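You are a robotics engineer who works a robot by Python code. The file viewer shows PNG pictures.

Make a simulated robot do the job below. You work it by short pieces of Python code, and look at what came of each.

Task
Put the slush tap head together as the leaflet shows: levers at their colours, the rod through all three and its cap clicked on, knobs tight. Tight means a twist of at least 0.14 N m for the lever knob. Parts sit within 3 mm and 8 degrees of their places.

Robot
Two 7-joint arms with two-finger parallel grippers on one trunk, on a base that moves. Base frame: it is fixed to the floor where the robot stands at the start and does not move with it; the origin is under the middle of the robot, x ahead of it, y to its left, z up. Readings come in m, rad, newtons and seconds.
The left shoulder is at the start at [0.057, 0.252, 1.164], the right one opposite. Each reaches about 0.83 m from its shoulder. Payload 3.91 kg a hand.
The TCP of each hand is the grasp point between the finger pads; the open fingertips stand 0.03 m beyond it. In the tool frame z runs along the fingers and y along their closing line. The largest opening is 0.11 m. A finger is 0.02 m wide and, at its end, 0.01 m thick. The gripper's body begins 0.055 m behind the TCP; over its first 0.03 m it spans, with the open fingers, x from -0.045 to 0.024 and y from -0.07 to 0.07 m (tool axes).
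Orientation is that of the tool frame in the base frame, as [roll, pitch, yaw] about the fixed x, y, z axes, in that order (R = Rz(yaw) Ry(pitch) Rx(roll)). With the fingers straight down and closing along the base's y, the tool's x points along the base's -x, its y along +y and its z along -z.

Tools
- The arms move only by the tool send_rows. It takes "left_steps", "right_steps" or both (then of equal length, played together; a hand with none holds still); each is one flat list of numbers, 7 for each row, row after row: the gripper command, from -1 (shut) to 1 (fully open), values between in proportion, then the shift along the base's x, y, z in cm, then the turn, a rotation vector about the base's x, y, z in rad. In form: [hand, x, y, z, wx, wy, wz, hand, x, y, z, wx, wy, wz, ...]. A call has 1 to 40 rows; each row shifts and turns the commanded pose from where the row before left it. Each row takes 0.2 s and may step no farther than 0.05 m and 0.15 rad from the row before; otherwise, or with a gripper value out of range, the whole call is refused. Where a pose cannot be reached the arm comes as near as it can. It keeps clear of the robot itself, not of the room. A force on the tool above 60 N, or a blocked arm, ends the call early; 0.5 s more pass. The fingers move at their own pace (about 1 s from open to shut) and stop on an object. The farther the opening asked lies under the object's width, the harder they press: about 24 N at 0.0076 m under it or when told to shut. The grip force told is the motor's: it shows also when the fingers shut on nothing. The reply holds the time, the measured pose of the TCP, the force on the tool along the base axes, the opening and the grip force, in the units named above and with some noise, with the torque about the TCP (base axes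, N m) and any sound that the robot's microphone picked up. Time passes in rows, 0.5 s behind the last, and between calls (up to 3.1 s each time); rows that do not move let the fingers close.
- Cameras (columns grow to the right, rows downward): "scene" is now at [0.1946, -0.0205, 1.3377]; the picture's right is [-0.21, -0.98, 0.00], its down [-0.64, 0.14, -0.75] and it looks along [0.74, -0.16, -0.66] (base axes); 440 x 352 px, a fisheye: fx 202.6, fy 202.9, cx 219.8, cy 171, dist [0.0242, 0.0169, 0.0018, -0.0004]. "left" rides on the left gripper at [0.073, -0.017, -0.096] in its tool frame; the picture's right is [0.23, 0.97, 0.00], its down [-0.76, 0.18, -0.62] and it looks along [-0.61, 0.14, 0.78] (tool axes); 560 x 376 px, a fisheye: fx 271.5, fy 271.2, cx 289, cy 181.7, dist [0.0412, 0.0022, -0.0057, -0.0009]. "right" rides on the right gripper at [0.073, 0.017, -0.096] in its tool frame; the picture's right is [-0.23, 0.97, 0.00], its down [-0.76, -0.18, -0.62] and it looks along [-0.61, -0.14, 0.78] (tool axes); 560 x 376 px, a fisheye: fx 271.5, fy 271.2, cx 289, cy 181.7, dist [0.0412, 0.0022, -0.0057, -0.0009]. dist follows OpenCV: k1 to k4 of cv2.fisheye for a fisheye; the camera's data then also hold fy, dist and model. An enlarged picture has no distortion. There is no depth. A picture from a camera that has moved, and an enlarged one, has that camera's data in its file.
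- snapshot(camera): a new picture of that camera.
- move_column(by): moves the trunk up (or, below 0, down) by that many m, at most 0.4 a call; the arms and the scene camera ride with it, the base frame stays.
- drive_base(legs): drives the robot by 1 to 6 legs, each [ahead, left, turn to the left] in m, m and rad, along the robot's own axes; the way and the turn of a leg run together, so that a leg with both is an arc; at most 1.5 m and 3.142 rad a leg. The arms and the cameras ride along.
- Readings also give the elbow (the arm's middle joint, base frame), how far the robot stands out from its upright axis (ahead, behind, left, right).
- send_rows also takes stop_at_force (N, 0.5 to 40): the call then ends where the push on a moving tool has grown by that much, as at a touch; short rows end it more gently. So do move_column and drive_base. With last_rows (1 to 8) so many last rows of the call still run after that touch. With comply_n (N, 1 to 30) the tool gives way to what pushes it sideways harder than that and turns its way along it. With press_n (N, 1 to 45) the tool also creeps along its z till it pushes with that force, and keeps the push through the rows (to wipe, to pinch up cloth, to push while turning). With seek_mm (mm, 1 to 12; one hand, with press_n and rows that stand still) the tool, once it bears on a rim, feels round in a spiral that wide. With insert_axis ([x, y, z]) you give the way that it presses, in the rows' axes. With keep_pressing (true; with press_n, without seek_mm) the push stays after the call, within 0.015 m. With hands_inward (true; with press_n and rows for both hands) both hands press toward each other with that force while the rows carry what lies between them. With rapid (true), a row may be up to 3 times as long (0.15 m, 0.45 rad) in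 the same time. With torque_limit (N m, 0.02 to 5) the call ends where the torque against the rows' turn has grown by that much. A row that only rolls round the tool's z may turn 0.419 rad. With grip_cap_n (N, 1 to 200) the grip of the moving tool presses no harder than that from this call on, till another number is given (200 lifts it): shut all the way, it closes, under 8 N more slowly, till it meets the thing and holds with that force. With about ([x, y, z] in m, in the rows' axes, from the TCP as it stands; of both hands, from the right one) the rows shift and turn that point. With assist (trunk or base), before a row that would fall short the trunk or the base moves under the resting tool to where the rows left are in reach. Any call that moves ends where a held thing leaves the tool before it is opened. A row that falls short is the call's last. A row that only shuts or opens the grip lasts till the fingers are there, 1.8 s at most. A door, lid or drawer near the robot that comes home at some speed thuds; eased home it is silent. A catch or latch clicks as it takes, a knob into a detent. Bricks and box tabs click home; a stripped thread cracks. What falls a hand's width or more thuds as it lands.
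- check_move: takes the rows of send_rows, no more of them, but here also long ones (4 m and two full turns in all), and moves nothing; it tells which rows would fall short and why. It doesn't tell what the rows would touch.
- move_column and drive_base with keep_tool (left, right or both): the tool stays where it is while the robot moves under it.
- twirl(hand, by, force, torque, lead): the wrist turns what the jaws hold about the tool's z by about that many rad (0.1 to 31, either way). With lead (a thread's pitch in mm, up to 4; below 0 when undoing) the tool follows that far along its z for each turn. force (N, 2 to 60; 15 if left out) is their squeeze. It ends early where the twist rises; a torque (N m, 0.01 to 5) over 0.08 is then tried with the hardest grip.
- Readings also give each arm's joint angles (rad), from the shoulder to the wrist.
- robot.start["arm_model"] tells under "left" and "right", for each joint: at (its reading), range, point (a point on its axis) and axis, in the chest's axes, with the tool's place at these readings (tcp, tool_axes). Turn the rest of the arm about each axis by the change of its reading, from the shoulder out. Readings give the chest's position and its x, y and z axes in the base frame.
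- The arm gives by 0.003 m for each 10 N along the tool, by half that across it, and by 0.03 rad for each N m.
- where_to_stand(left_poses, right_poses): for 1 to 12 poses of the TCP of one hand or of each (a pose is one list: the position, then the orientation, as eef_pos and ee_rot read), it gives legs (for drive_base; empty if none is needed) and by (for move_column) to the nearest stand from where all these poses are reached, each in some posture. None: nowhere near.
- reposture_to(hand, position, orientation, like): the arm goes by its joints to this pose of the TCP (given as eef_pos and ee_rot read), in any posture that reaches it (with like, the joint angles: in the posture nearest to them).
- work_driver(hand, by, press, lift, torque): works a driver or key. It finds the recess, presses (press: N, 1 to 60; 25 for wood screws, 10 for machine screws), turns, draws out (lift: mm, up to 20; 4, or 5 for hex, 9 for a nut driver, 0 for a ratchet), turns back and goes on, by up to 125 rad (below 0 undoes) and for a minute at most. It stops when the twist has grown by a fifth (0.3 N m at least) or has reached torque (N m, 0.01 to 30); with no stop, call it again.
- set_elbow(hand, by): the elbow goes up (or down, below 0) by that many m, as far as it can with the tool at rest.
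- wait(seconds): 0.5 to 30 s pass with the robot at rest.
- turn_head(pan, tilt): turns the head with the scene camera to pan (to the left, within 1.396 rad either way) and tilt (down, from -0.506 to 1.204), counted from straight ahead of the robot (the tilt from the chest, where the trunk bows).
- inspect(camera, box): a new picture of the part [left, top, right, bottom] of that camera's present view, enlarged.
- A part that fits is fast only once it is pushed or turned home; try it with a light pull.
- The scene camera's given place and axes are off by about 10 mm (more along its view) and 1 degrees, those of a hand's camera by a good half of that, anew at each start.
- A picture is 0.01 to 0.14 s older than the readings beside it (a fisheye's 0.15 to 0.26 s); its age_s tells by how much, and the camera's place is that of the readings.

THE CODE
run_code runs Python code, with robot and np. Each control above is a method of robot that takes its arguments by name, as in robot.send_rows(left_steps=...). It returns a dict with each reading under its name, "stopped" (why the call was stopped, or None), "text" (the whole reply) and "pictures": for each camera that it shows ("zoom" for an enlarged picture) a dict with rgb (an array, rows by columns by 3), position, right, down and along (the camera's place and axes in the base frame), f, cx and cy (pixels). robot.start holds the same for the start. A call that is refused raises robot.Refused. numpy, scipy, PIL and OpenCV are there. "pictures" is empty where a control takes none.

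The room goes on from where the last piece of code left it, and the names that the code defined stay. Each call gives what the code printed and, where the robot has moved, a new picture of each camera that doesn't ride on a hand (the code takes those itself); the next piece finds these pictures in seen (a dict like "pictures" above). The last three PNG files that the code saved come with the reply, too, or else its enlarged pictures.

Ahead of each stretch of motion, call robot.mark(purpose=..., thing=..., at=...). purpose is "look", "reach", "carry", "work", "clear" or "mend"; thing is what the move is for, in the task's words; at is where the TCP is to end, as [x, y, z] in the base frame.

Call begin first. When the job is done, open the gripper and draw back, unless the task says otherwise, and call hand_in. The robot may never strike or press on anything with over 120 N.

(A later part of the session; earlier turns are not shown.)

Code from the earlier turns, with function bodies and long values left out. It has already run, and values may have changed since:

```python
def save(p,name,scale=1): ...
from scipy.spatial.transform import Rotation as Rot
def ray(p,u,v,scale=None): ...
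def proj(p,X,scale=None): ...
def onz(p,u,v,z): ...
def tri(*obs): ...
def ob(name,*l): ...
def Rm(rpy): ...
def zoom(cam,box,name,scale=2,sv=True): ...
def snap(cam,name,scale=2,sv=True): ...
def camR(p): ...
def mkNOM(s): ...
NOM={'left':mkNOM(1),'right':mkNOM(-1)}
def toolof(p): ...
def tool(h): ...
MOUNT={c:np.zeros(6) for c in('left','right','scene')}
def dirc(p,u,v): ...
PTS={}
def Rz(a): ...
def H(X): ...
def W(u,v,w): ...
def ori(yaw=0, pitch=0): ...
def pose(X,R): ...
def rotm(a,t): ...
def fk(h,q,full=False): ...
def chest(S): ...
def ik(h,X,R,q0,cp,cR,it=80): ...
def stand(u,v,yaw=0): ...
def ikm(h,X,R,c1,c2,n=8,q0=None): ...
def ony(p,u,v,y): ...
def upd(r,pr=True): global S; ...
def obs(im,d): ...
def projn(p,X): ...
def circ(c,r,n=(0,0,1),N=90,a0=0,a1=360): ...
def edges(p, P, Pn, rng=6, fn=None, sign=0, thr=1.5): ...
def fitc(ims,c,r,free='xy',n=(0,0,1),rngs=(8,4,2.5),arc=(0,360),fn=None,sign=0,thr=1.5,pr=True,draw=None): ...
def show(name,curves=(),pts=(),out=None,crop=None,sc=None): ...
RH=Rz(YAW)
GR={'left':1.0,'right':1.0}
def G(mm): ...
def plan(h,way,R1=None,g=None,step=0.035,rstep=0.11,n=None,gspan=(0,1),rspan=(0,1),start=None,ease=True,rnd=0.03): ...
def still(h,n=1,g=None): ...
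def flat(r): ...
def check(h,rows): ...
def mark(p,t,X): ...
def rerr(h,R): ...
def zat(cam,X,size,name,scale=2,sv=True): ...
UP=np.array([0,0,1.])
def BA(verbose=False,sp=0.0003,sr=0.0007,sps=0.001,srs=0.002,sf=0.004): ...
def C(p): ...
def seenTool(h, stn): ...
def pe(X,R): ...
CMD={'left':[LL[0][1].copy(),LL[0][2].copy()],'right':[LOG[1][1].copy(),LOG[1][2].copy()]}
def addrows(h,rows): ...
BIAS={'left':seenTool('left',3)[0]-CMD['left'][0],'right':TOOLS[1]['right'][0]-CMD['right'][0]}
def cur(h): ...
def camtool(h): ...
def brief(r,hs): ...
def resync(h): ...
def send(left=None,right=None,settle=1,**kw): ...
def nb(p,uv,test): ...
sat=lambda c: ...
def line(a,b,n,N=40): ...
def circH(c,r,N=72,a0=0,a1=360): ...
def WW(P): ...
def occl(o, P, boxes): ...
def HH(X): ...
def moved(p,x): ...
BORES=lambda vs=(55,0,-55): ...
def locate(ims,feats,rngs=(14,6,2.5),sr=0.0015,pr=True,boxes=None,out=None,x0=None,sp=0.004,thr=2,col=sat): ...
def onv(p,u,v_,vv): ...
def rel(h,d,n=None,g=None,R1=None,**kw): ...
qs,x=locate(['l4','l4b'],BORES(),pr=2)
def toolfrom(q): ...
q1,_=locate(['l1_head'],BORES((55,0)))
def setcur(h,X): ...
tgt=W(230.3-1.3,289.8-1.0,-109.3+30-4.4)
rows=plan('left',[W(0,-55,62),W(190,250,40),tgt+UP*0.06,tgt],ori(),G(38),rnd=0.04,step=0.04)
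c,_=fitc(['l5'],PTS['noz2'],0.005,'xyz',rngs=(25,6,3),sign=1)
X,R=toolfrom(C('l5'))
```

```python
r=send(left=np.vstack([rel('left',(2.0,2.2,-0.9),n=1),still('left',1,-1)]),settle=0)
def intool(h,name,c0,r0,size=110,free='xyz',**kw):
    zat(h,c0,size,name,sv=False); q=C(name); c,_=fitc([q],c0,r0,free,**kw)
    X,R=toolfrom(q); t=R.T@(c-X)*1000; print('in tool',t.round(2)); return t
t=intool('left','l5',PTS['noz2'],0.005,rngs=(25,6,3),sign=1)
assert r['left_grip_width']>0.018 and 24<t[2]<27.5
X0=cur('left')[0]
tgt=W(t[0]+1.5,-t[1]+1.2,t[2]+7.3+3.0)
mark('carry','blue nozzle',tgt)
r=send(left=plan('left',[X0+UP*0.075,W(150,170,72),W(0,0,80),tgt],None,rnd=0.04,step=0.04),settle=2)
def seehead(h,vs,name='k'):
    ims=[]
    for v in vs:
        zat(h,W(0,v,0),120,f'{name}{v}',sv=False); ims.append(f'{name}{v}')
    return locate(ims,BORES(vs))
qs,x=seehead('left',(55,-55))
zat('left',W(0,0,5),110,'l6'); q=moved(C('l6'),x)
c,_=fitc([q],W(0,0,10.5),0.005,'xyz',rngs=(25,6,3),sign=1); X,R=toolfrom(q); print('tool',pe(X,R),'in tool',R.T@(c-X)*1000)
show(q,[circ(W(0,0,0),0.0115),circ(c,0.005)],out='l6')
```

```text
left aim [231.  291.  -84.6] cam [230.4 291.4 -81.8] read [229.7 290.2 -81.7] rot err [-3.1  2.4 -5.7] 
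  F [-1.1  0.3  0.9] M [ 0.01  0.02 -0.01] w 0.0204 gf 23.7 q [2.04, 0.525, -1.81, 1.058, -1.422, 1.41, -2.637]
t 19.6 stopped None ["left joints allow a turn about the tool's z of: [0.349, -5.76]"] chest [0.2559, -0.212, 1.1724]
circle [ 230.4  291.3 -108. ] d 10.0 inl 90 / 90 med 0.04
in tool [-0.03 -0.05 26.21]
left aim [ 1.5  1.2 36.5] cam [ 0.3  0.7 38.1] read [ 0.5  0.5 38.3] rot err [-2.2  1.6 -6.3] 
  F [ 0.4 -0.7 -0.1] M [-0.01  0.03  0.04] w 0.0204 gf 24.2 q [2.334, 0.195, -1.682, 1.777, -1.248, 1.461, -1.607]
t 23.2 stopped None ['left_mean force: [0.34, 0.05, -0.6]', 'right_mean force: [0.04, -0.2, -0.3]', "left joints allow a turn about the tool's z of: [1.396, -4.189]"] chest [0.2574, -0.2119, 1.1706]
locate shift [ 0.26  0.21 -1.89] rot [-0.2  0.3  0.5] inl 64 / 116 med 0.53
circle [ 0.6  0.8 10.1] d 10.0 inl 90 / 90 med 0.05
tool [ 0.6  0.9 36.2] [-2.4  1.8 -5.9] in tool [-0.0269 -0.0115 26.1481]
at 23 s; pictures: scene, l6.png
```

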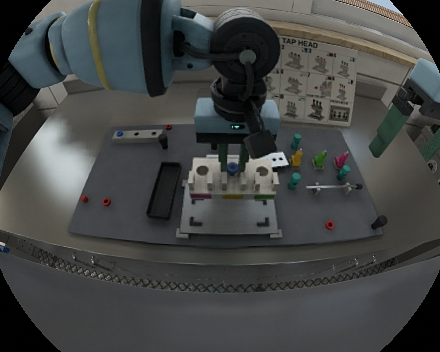

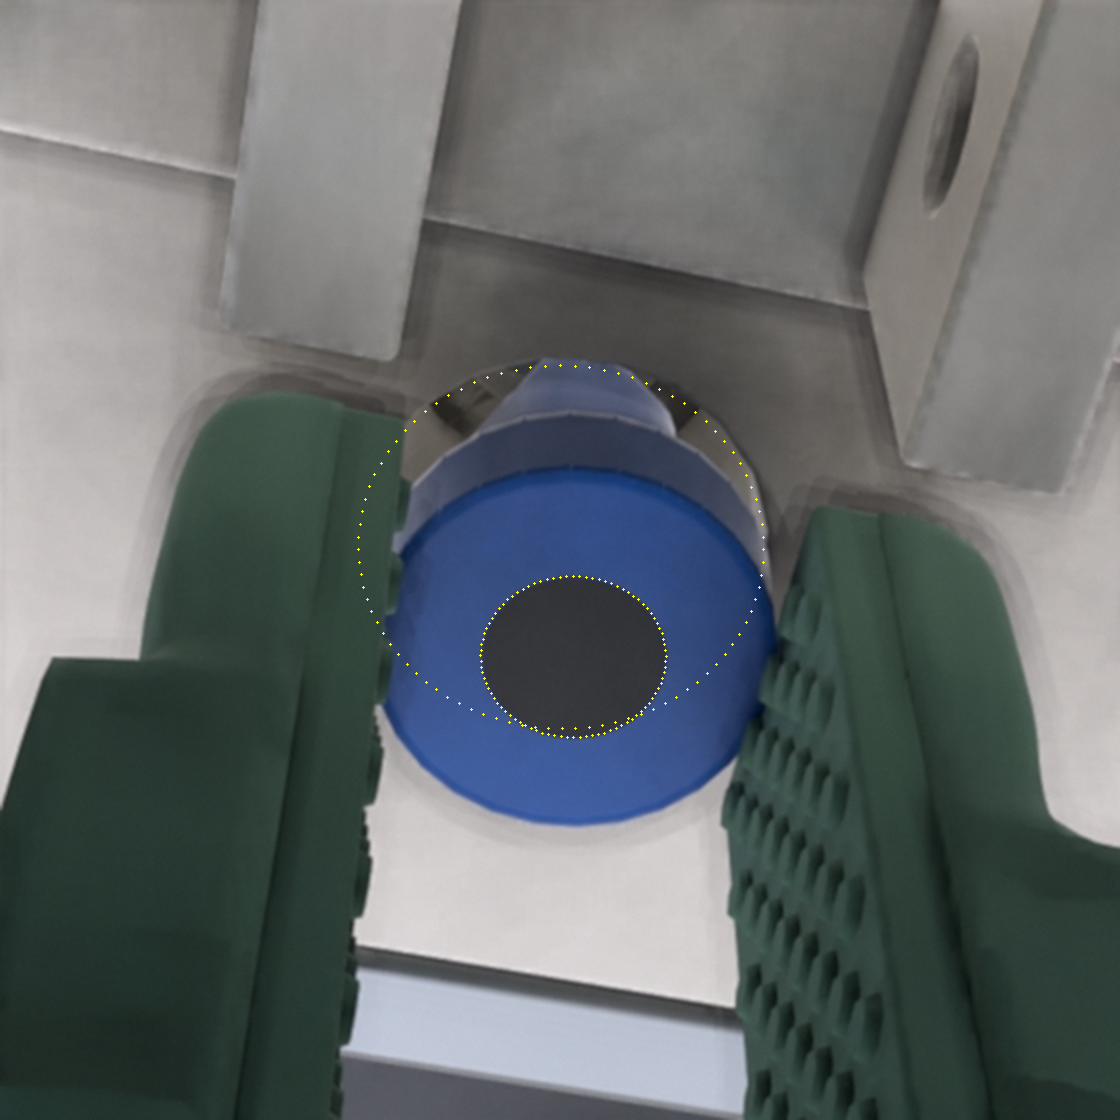

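```python
qs,x=locate(['k55','k-55'],BORES((55,-55)),pr=2)
for q_,v in zip(qs,(55,-55)): fitc([q_],W(0,v,0),0.0115,'xyr',sign=1,rngs=(3,2))
show(qs[0],[circ(W(0,55,0),0.0115)],out='a');show(qs[1],[circ(W(0,-55,0),0.0115)],out='b')
```

```text
locate shift [ 0.26  0.21 -1.89] rot [-0.2  0.3  0.5] inl 64 / 116 med 0.53
[(0, 59, -0.5), (1, 57, -0.48)]
circle [-0.1 55.   0. ] d 23.24 inl 68 / 81 med 0.33
circle [ -0.2 -54.9   0. ] d 23.27 inl 76 / 88 med 0.31
at 23 s; pictures: a.png, b.png
```

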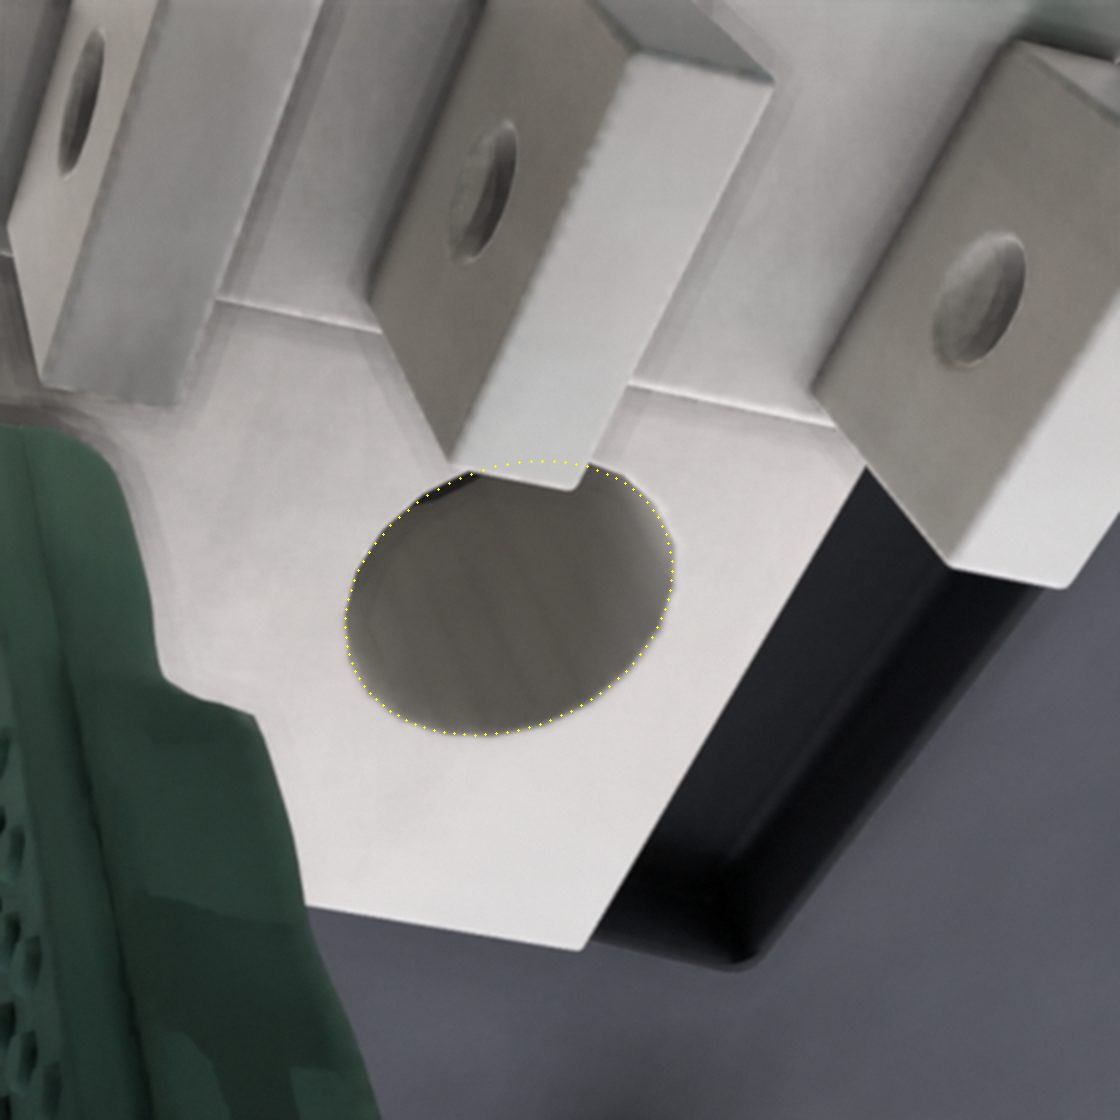

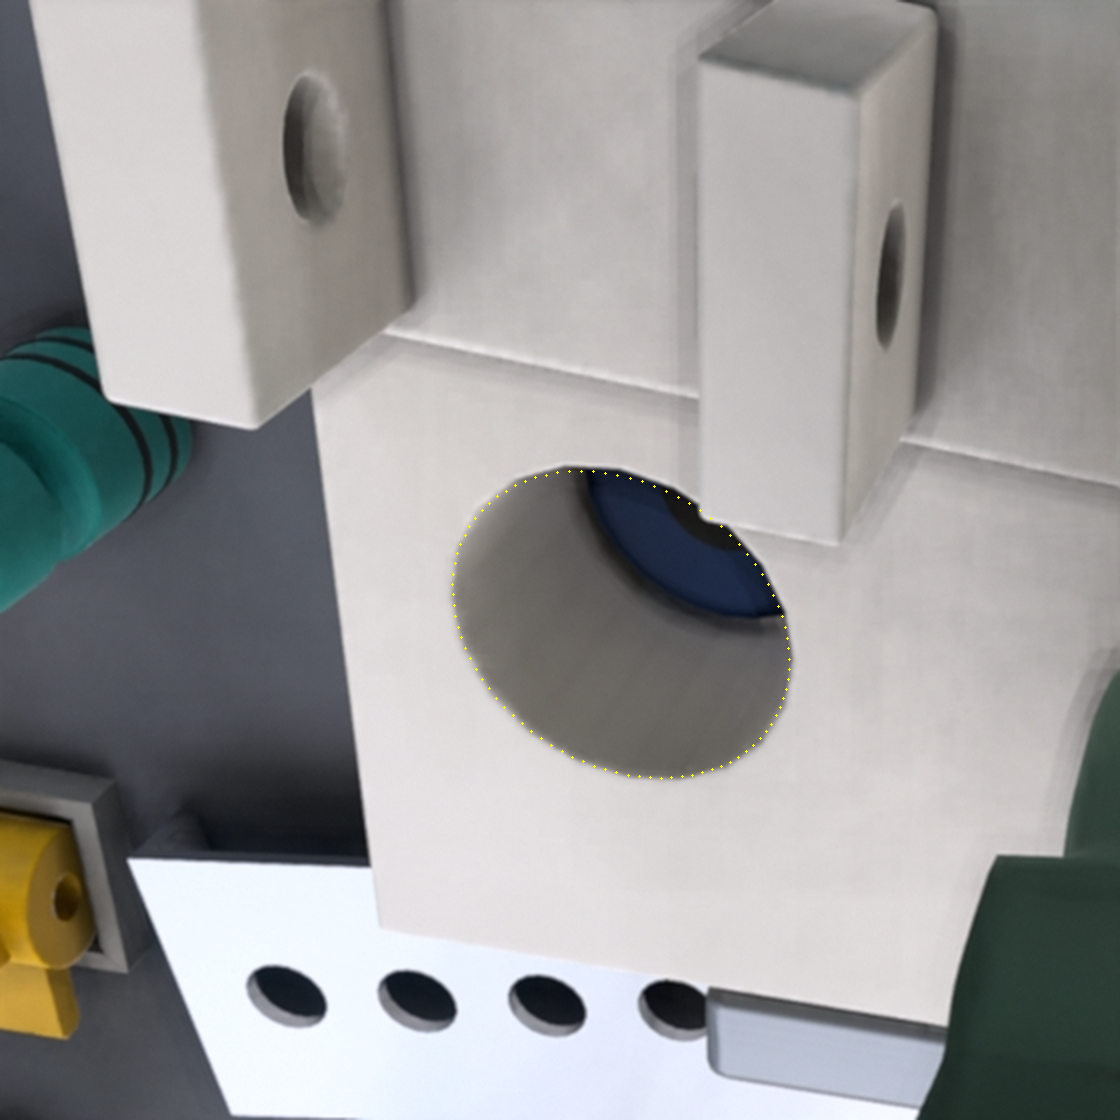

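```python
BORES=lambda vs=(55,0,-55):[(circH((0,v,0),11.65),1) for v in vs]
def seq(h,*ds,g=None):
    g=GR[h] if g is None else g
    return np.array([[g,*(RH@np.array(d,float)/10),0,0,0] for d in ds])
def send(left=None,right=None,settle=1,**kw):
    a={}; rows={'left':left,'right':right}; hs=[h for h in rows if rows[h] is not None]
    n=max(len(rows[h]) for h in hs)+settle
    for h in hs:
        rows[h]=np.vstack([rows[h]]+[[rows[h][-1][0],0,0,0,0,0,0]]*(n-len(rows[h]))); a[h+'_steps']=flat(rows[h])
    r=robot.send_rows(**a,**kw)
    for h in hs: GR[h]=float(rows[h][-1][0]); addrows(h,rows[h])
    upd(r,False); brief(r,hs)
    if r['stopped'] or any(k in kw for k in('press_n','comply_n')):
        for h in hs:
            setcur(h,camtool(h)[0])
            if np.abs(np.array(rows[h])[:,4:]).sum()>0.03: CMD[h][1]=camtool(h)[1].copy()
    return r
setcur('left',X)
r=send(left=seq('left',(-0.75,-0.8,-1.5),(0,0,-2),(0,0,-2.1)),settle=1,stop_at_force=2.5)
qs,x=seehead('left',(55,-55))
zat('left',W(0,0,5),110,'l6'); q=moved(C('l6'),x)
c,_=fitc([q],W(0,0,5),0.005,'xyz',rngs=(25,6,3),sign=1); X,R=toolfrom(q); print('tool',pe(X,R),'in tool',R.T@(c-X)*1000)
show(q,[circ(W(0,0,0),0.01165),circ(c,0.005)],out='l6')
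```

```text
left aim [-0.1  0.1 30.6] cam [-0.2  0.6 33.6] read [-0.3 -0.2 32.8] rot err [-3.3  3.7 -4.9] 
  F [-0.4  0.  -0.3] M [-0.02  0.   -0.01] w 0.0204 gf 24.2 q [2.327, 0.192, -1.686, 1.78, -1.255, 1.456, -1.602]
t 24.2 stopped None ["left joints allow a turn about the tool's z of: [1.396, -4.189]"] chest [0.2574, -0.2118, 1.1705]
locate shift [ 0.25 -0.62 -0.53] rot [ 0.6  0.3 -0.7] inl 86 / 117 med 0.38
circle [ 0.1 -0.1  6.7] d 10.0 inl 90 / 90 med 0.03
tool [ 0.1 -0.  33.1] [-2.7  4.  -5.6] in tool [-0.1185 -0.0126 26.3592]
at 24 s; pictures: scene, l6.png
```

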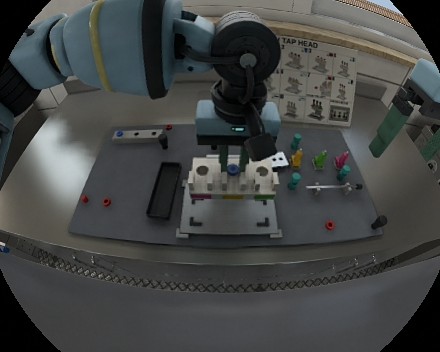

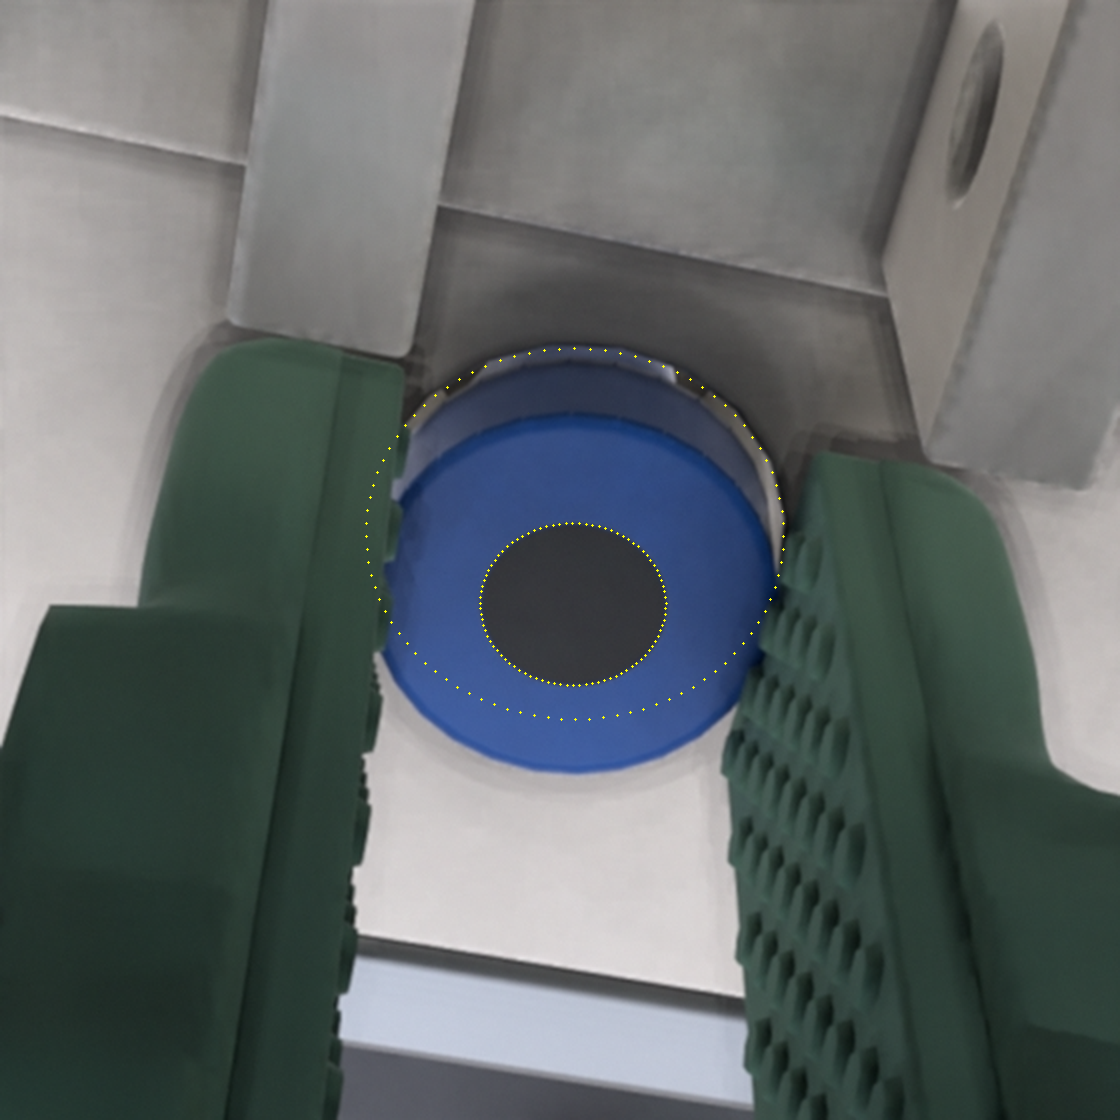

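```python
mark('clear','blue nozzle',W(0,0,31))
r=send(left=still('left',1,G(32)),settle=2)
qs,x=seehead('left',(55,-55))
zat('left',W(0,0,0),110,'l6'); q=moved(C('l6'),x); X,R=toolfrom(q); print('tool',pe(X,R))
fitc([q],W(0,0,-27),0.011,'z',rngs=(10,6,3),arc=(-35,45),fn=lambda im:im[...,0]-im[...,2],sign=1)
```

```text
left aim [-0.1  0.1 30.6] cam [-0.1  0.4 33.6] read [-0.2 -0.3 32.8] rot err [-3.2  3.7 -4.8] 
  F [ 0.6 -0.7  0.4] M [ 0.02 -0.02  0.03] w 0.0325 gf 0.1 q [2.327, 0.192, -1.686, 1.78, -1.255, 1.456, -1.602]
t 25.2 stopped None ['left_mean force: [0.03, 0.05, -0.18]', 'right_mean force: [-0.16, -0.07, 0.09]', "left joints allow a turn about the tool's z of: [1.396, -4.189]"] chest [0.2574, -0.2118, 1.1706]
locate shift [ 0.24 -0.47 -2.03] rot [ 0.6  0.4 -0.6] inl 93 / 118 med 0.37
tool [ 0.1 -0.  31.6] [-2.6  4.1 -5.3]
circle [  0.    0.  -26.6] d 22.0 inl 80 / 90 med 0.37
at 25 s; pictures: scene, l6.png
```

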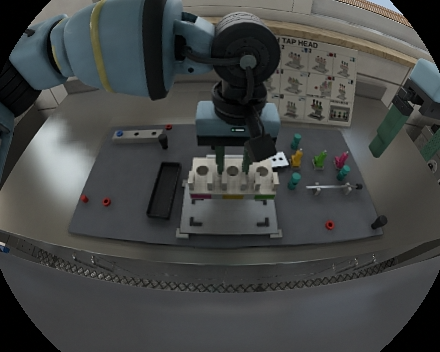

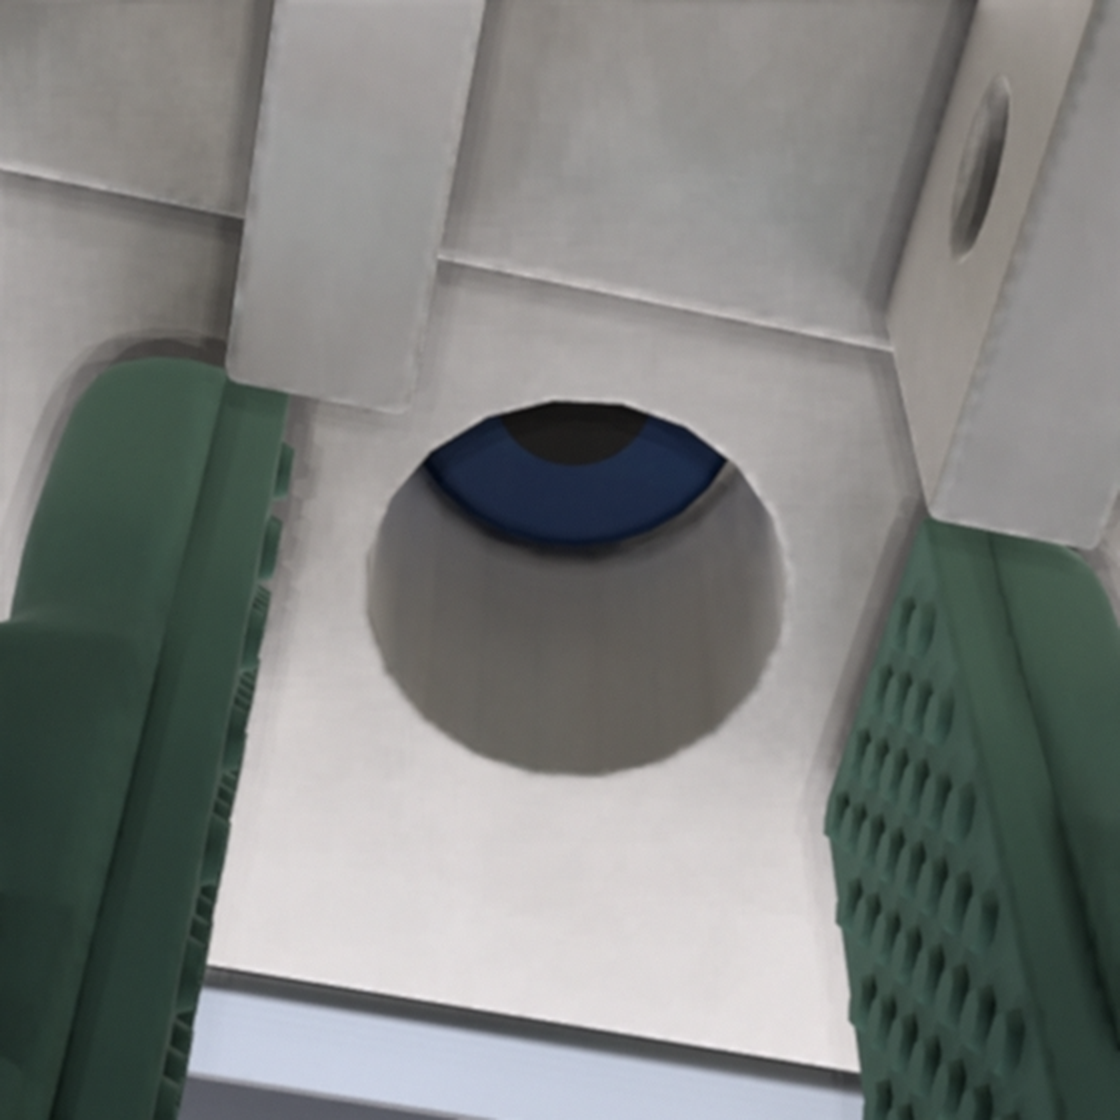

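```python
tgt=W(230.2,350.6,-85.2)
mark('reach','blue nozzle',tgt)
rows=plan('left',[W(0,0,62),W(190,310,35),tgt+UP*0.06,tgt],None,G(38),rnd=0.04,step=0.04)
r=send(left=np.vstack([rows,still('left',1,G(38)),still('left',1,-1)]),settle=0)
t=intool('left','l5',PTS['noz1'],0.005,rngs=(25,6,3),sign=1)
assert r['left_grip_width']>0.018 and 23<t[2]<28
X0=cur('left')[0]
tgt=W(t[0],55-t[1],t[2]+7.3+3.0)
mark('carry','blue nozzle',tgt)
r=send(left=plan('left',[X0+UP*0.075,W(150,230,70),W(0,55,80),tgt],None,rnd=0.04,step=0.04),settle=3)
qs,x=seehead('left',(0,-55))
zat('left',W(0,55,5),110,'l6'); q=moved(C('l6'),x)
c,_=fitc([q],W(0,55,10.5),0.005,'xyz',rngs=(25,6,3),sign=1); X,R=toolfrom(q); print('tool',pe(X,R),'in tool',R.T@(c-X)*1000)
show(q,[circ(W(0,55,0),0.01165),circ(c,0.005)],out='l6')
```

```text
left aim [230.2 350.6 -85.2] cam [231.2 352.2 -83.1] read [231.6 350.  -82.3] rot err [-1.  -4.3 -1.9] 
  F [-0.7 -0.   0.6] M [-0.03 -0.01 -0.01] w 0.0208 gf 23.8 q [2.053, 0.611, -1.82, 1.023, -1.415, 1.407, -2.756]
t 29.4 stopped None ['left_mean force: [0.09, 0.09, -0.04]', 'right_mean force: [0.3, -0.35, 0.16]', "left joints allow a turn about the tool's z of: [0.175, -5.76]"] chest [0.2562, -0.213, 1.1701]
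circle [ 229.2  352.1 -107.5] d 10.0 inl 90 / 90 med 0.06
in tool [ 2.08 -0.12 24.3 ]
left aim [ 2.1 55.1 34.6] cam [ 1.2 55.3 37.2] read [ 1.6 54.8 38.1] rot err [-2.2  2.5 -2.3] 
  F [-0.3 -0.2 -0.5] M [ 0.03 -0.    0.01] w 0.0208 gf 23.9 q [2.325, 0.354, -1.696, 1.902, -1.269, 1.464, -1.637]
t 33.1 stopped None ['left_mean force: [0.31, -0.37, -0.15]', 'right_mean force: [-0.12, 0.04, 0.1]', "left joints allow a turn about the tool's z of: [1.396, -5.061]"] chest [0.2566, -0.2116, 1.1743]
locate shift [-0.41 -0.74 -1.83] rot [-0.3  0.2  0.1] inl 86 / 113 med 0.29
circle [-1.4 54.4 11. ] d 10.0 inl 90 / 90 med 0.04
tool [ 0.7 54.5 35.4] [-2.5  2.7 -2.2] in tool [ 2.0401 -0.0475 24.4215]
at 33 s; pictures: scene, l6.png
```

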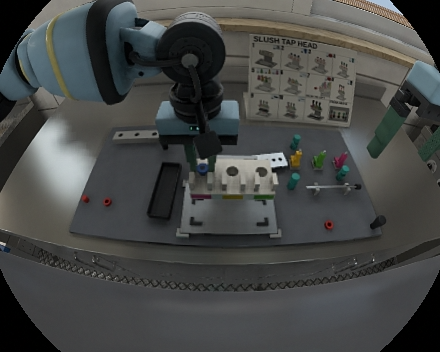

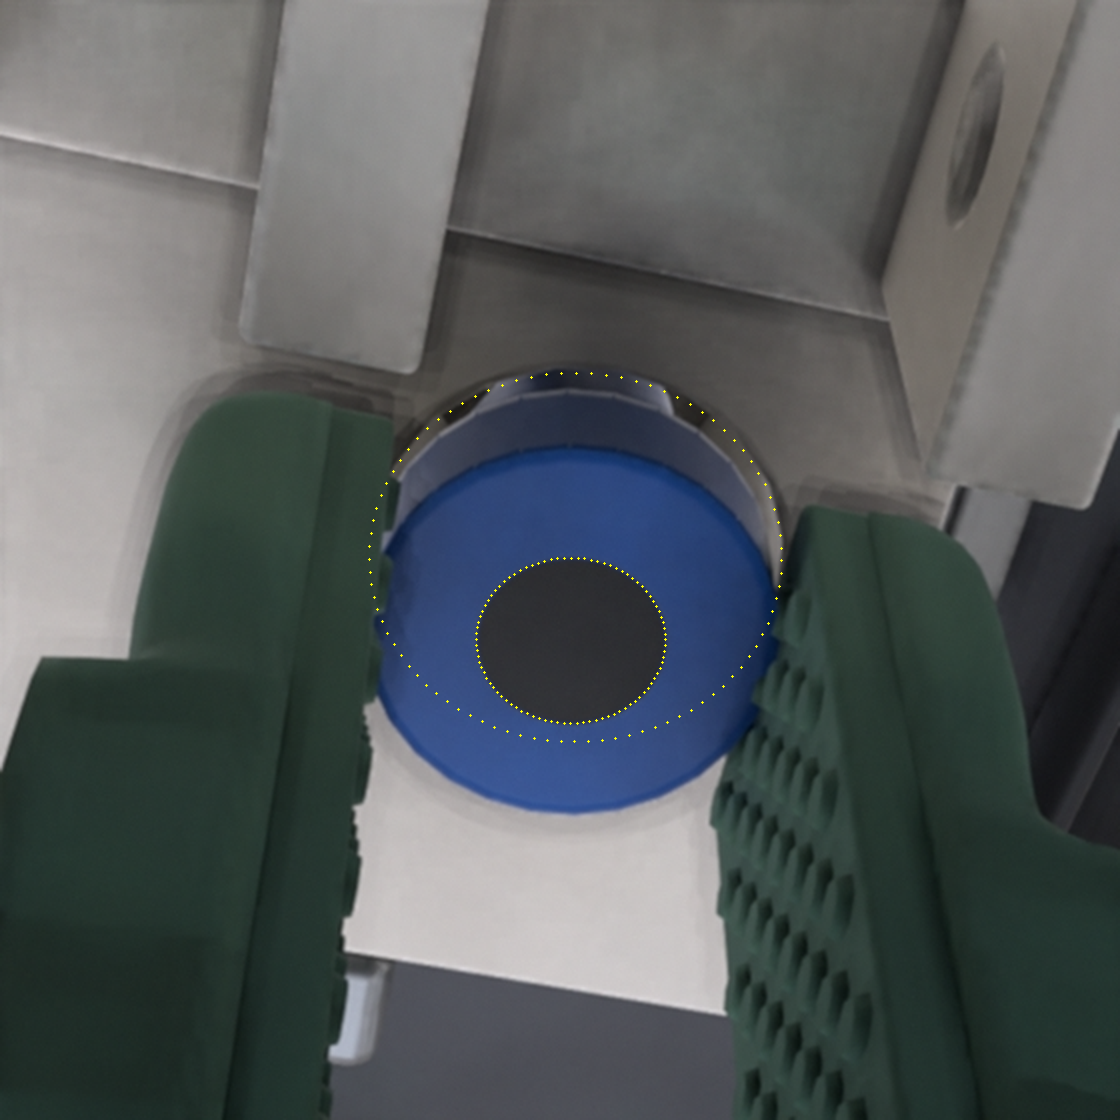

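```python
r=send(left=seq('left',(1.2,0.55,-1.5),(0,0,-1.8),(0,0,-1.6)),settle=3,stop_at_force=2.5)
qs,x=seehead('left',(0,-55))
zat('left',W(0,55,5),110,'l6'); q=moved(C('l6'),x)
c,_=fitc([q],W(0,55,6),0.005,'xyz',rngs=(25,6,3),sign=1); X,R=toolfrom(q); print('tool',pe(X,R))
ch=HH(c)
if np.hypot(ch[0],ch[1]-55)<0.6 and ch[2]<7.3:
    mark('clear','blue nozzle',W(0,55,31))
    r=send(left=still('left',1,G(32)),settle=2)
    zat('left',W(0,55,0),110,'l6'); q=moved(C('l6'),x)
    fitc([q],W(0,55,-27),0.011,'z',rngs=(10,6,3),arc=(-35,45),fn=lambda im:im[...,0]-im[...,2],sign=1)
```

```text
left aim [ 3.3 55.7 29.7] cam [ 5.4 57.2 34.1] read [ 3.8 55.4 35. ] rot err [-2.6  1.8 -1.5] 
  F [ 0.4  0.4 -0.1] M [0.   0.02 0.04] w 0.0208 gf 23.6 q [2.318, 0.356, -1.7, 1.897, -1.278, 1.463, -1.644]
t 34.4 stopped stopped in row 4 (left hand): the force on the tool changed by as much as was asked; the commanded pose now lies on the row's line, as far along as the tool got ["left joints allow a turn about the tool's z of: [1.396, -5.061]", "stopped in row 4 (left hand): the force on the tool changed by as much as was asked; the commanded pose now lies on the row's line, as far along as the tool got"] chest [0.2566, -0.2117, 1.1743]
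locate shift [-1.56 -1.5  -2.  ] rot [ 0.1  0.2 -0.5] inl 94 / 113 med 0.26
circle [ 1.5 55.5  8.1] d 10.0 inl 90 / 90 med 0.14
tool [ 3.9 55.7 32.1] [-2.5  2.  -2.1]
at 34 s; pictures: scene, l6.png
```

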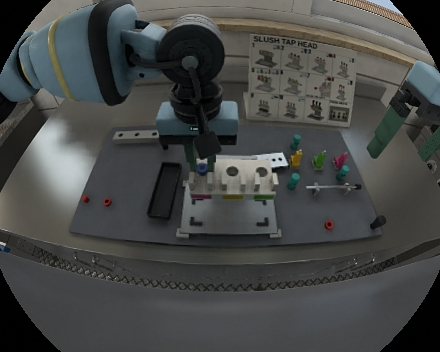

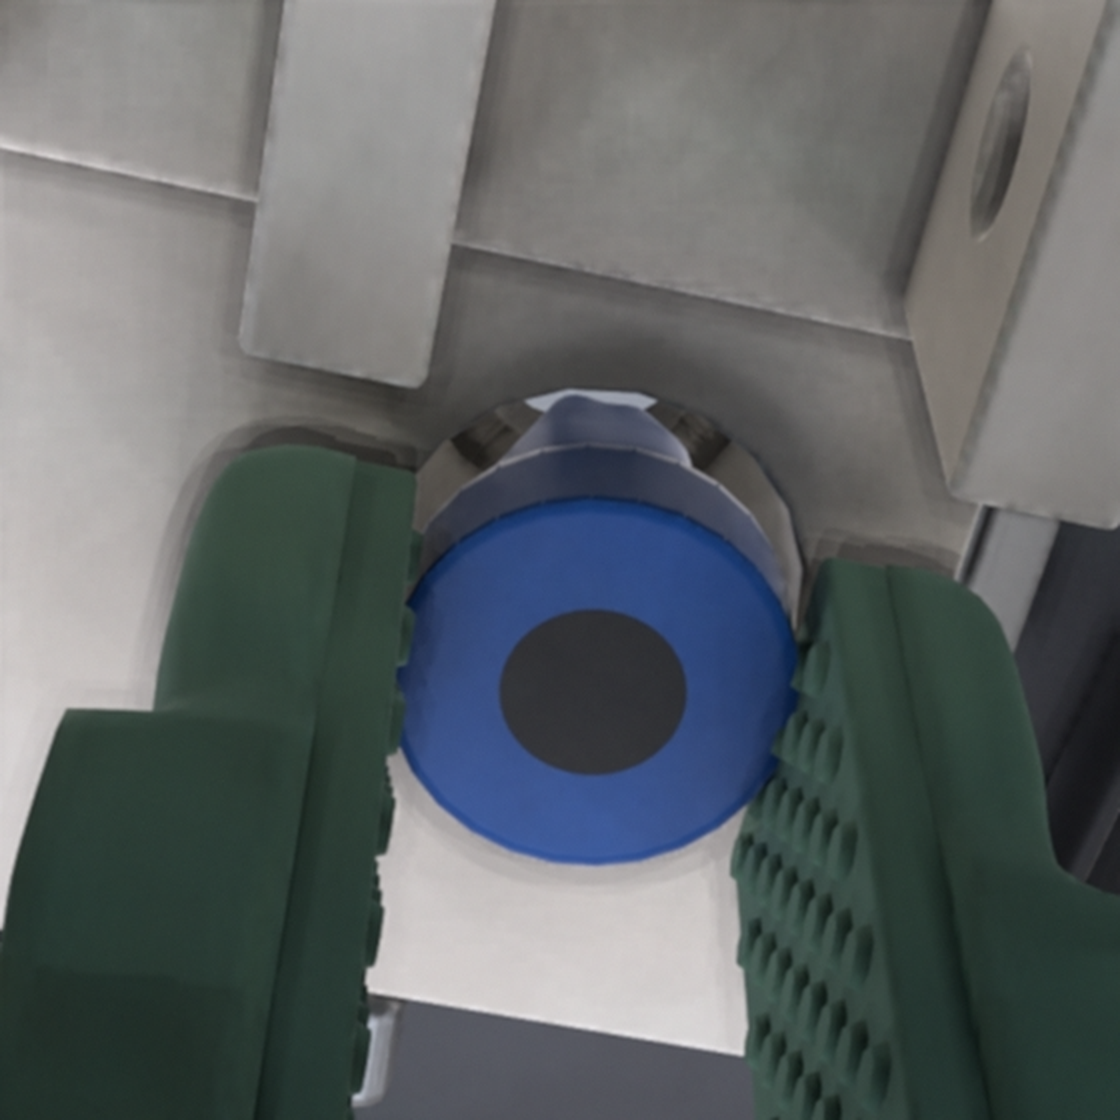

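```python
setcur('left',X)
mark('carry','blue nozzle',W(2,55,31))
r=send(left=seq('left',(-1.4,-0.5,0),(0,0,-1.2)),settle=3)
qs,x=seehead('left',(0,-55))
zat('left',W(0,55,5),110,'l6'); q=moved(C('l6'),x)
c,_=fitc([q],W(0,55,6),0.005,'xyz',rngs=(25,6,3),sign=1); X,R=toolfrom(q); print('tool',pe(X,R))
ch=HH(c)
if np.hypot(ch[0],ch[1]-55)<0.6 and ch[2]<7.6:
    mark('clear','blue nozzle',W(0,55,31))
    r=send(left=still('left',1,G(32)),settle=2)
    zat('left',W(0,55,0),110,'l6'); q=moved(C('l6'),x)
    fitc([q],W(0,55,-27),0.011,'z',rngs=(10,6,3),arc=(-35,45),fn=lambda im:im[...,0]-im[...,2],sign=1)
```

```text
left aim [ 2.5 55.2 30.9] cam [ 2.7 56.1 32. ] read [ 2.9 54.6 33.8] rot err [-1.8  1.2 -2.4] 
  F [-0.2 -0.8  0.9] M [-0.02  0.01  0.01] w 0.0208 gf 24.4 q [2.316, 0.353, -1.7, 1.901, -1.279, 1.459, -1.637]
t 35.5 stopped None ['left_mean force: [-0.16, 0.12, 0.35]', 'right_mean force: [0.26, -0.04, 0.03]', "left joints allow a turn about the tool's z of: [1.396, -5.061]"] chest [0.2566, -0.2117, 1.1743]
locate shift [-0.49 -1.54 -0.87] rot [-0.5  0.2  0.3] inl 87 / 113 med 0.27
circle [-0.2 54.4  7.3] d 10.0 inl 90 / 90 med 0.17
tool [ 2.2 54.5 31.1] [-2.3  1.4 -2.2]
at 36 s; pictures: scene, l6.png
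```

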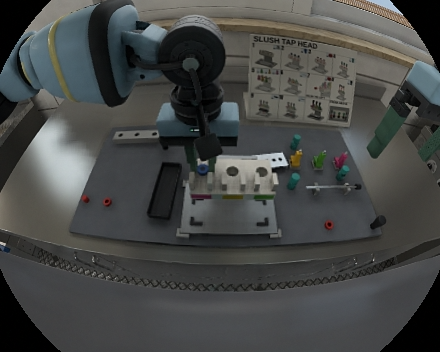

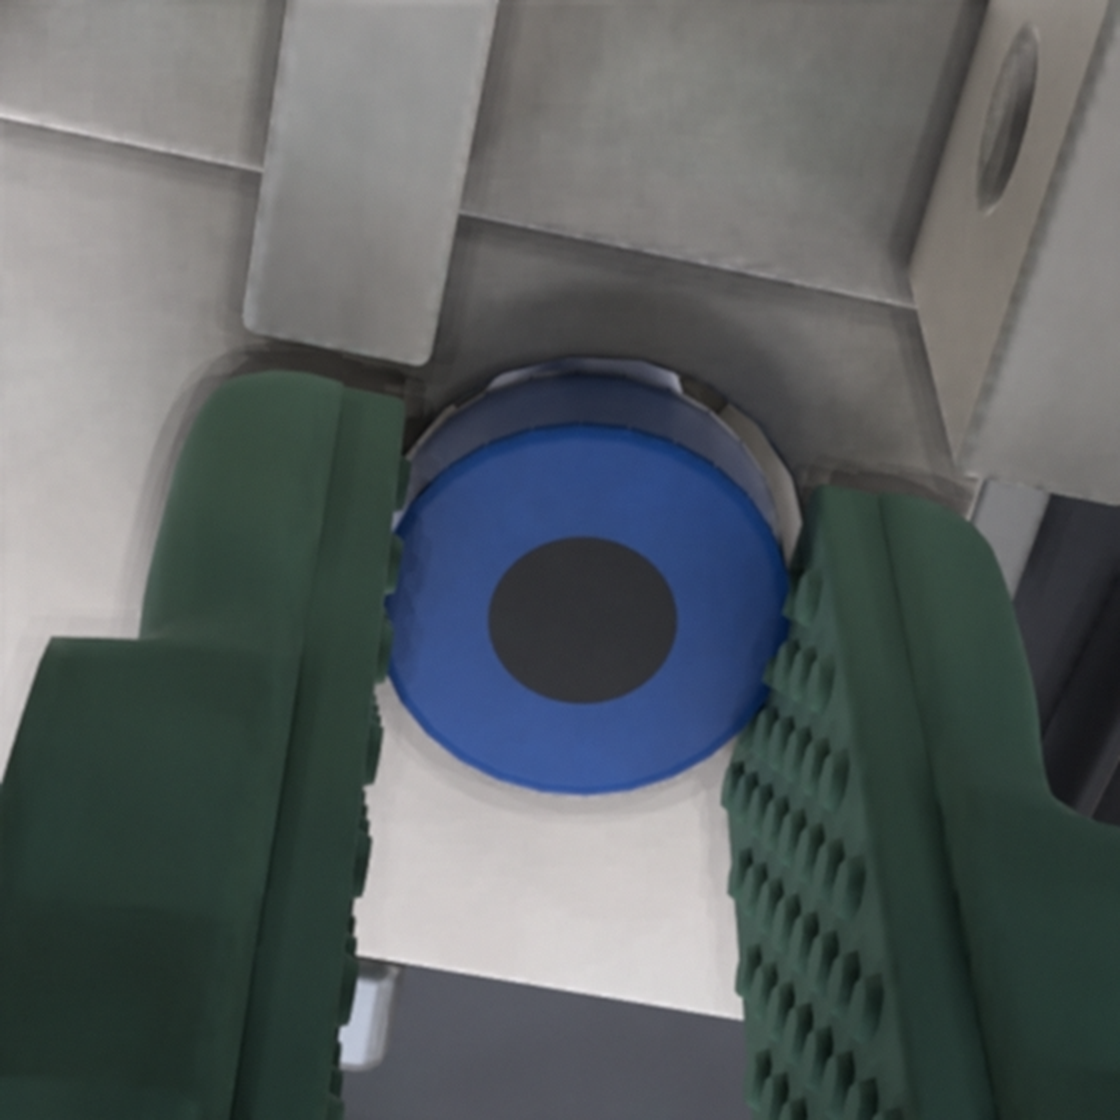

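```python
mark('clear','blue nozzle',W(2,55,30.5))
r=send(left=np.vstack([seq('left',(0,0.4,-0.6),(0,0,0)),still('left',1,G(32))]),settle=2)
qs,x=seehead('left',(0,-55))
zat('left',W(0,55,0),110,'l6'); q=moved(C('l6'),x); X,R=toolfrom(q); print('tool',pe(X,R))
fitc([q],W(0,55,-27),0.011,'z',rngs=(10,6,3),arc=(-35,45),fn=lambda im:im[...,0]-im[...,2],sign=1)
```

```text
left aim [ 2.5 55.6 30.3] cam [ 2.7 56.1 32. ] read [ 2.9 54.6 33.8] rot err [-2.   1.4 -2.4] 
  F [-0.2  0.  -0.6] M [ 0.03 -0.02 -0.02] w 0.0325 gf 0.1 q [2.316, 0.353, -1.7, 1.901, -1.279, 1.459, -1.637]
t 36.8 stopped None ['left_mean force: [0.11, -0.12, -0.06]', 'right_mean force: [0.15, -0.07, -0.04]', "left joints allow a turn about the tool's z of: [1.396, -5.061]"] chest [0.2566, -0.2117, 1.1743]
locate shift [-0.46 -1.59 -1.19] rot [-0.6  0.2  0.4] inl 89 / 112 med 0.25
tool [ 2.2 54.6 30.8] [-2.5  1.6 -2. ]
circle [  0.   55.  -26.8] d 22.0 inl 90 / 90 med 0.18
at 37 s; pictures: scene, l6.png
```

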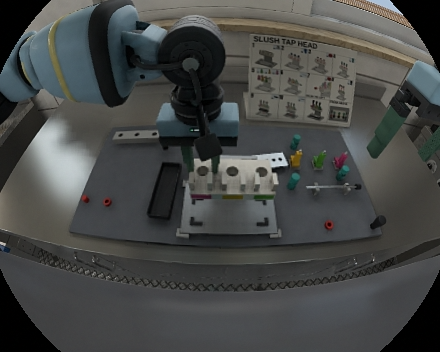

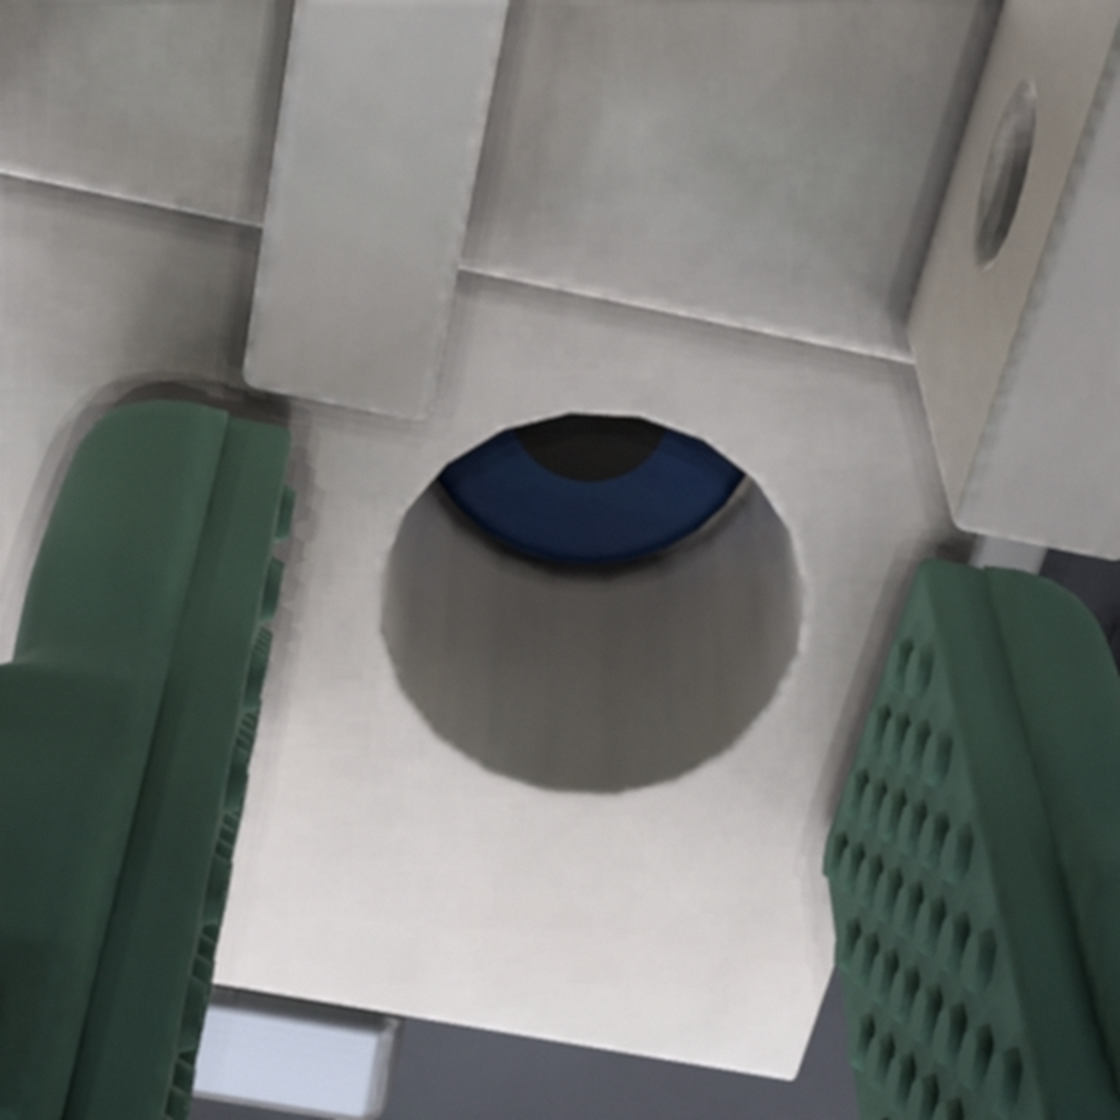

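```python
setcur('left',X)
tgt=W(279.1,194.9,-105.0)
mark('reach','red seal ring',tgt)
rows=plan('left',[W(2,55,62),W(240,175,20),tgt+UP*0.06,tgt],None,G(38),rnd=0.04,step=0.04); check('left',rows)
r=send(left=rows,settle=3)
zat('left',PTS['ringB'],110,'l7'); q=C('l7')
red=lambda im:im[...,0]-im[...,1]
c,r1=fitc([q],PTS['ringB'],0.0055,'xyr',rngs=(25,6,3),sign=1,fn=lambda im:im[...,0])
c2,r2=fitc([q],c,0.0108,'r',rngs=(6,3),arc=(-70,70),sign=-1,fn=red)
X,R=toolfrom(q); print('in tool',R.T@(c-X)*1000)
show(q,[circ(c,r1),circ(c,r2),circ(c-UP*0.008,r2)],out='l7')
```

```text
every row is in reach
left aim [ 279.1  194.9 -105. ] cam [ 281.   196.5 -104.2] read [ 281.   197.8 -103. ] rot err [-6.7  3.1 -5.5] 
  F [-0.1 -0.5  0. ] M [-0.06 -0.01  0.01] w 0.0376 gf 0.2 q [1.925, 0.058, -1.745, 0.37, -1.421, 1.449, -2.843]
t 40.1 stopped None ['left_mean force: [0.56, 0.06, -0.18]', 'right_mean force: [-0.17, 0.05, -0.06]', "left joints allow a turn about the tool's z of: [0.175, -5.76]"] chest [0.2564, -0.2124, 1.1741]
circle [ 278.3  194.4 -131.2] d 11.91 inl 90 / 90 med 0.1
circle [ 278.3  194.4 -131.2] d 21.52 inl 90 / 90 med 0.17
in tool [ 2.6851 -1.9649 27.049 ]
at 40 s; pictures: scene, l7.png
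```

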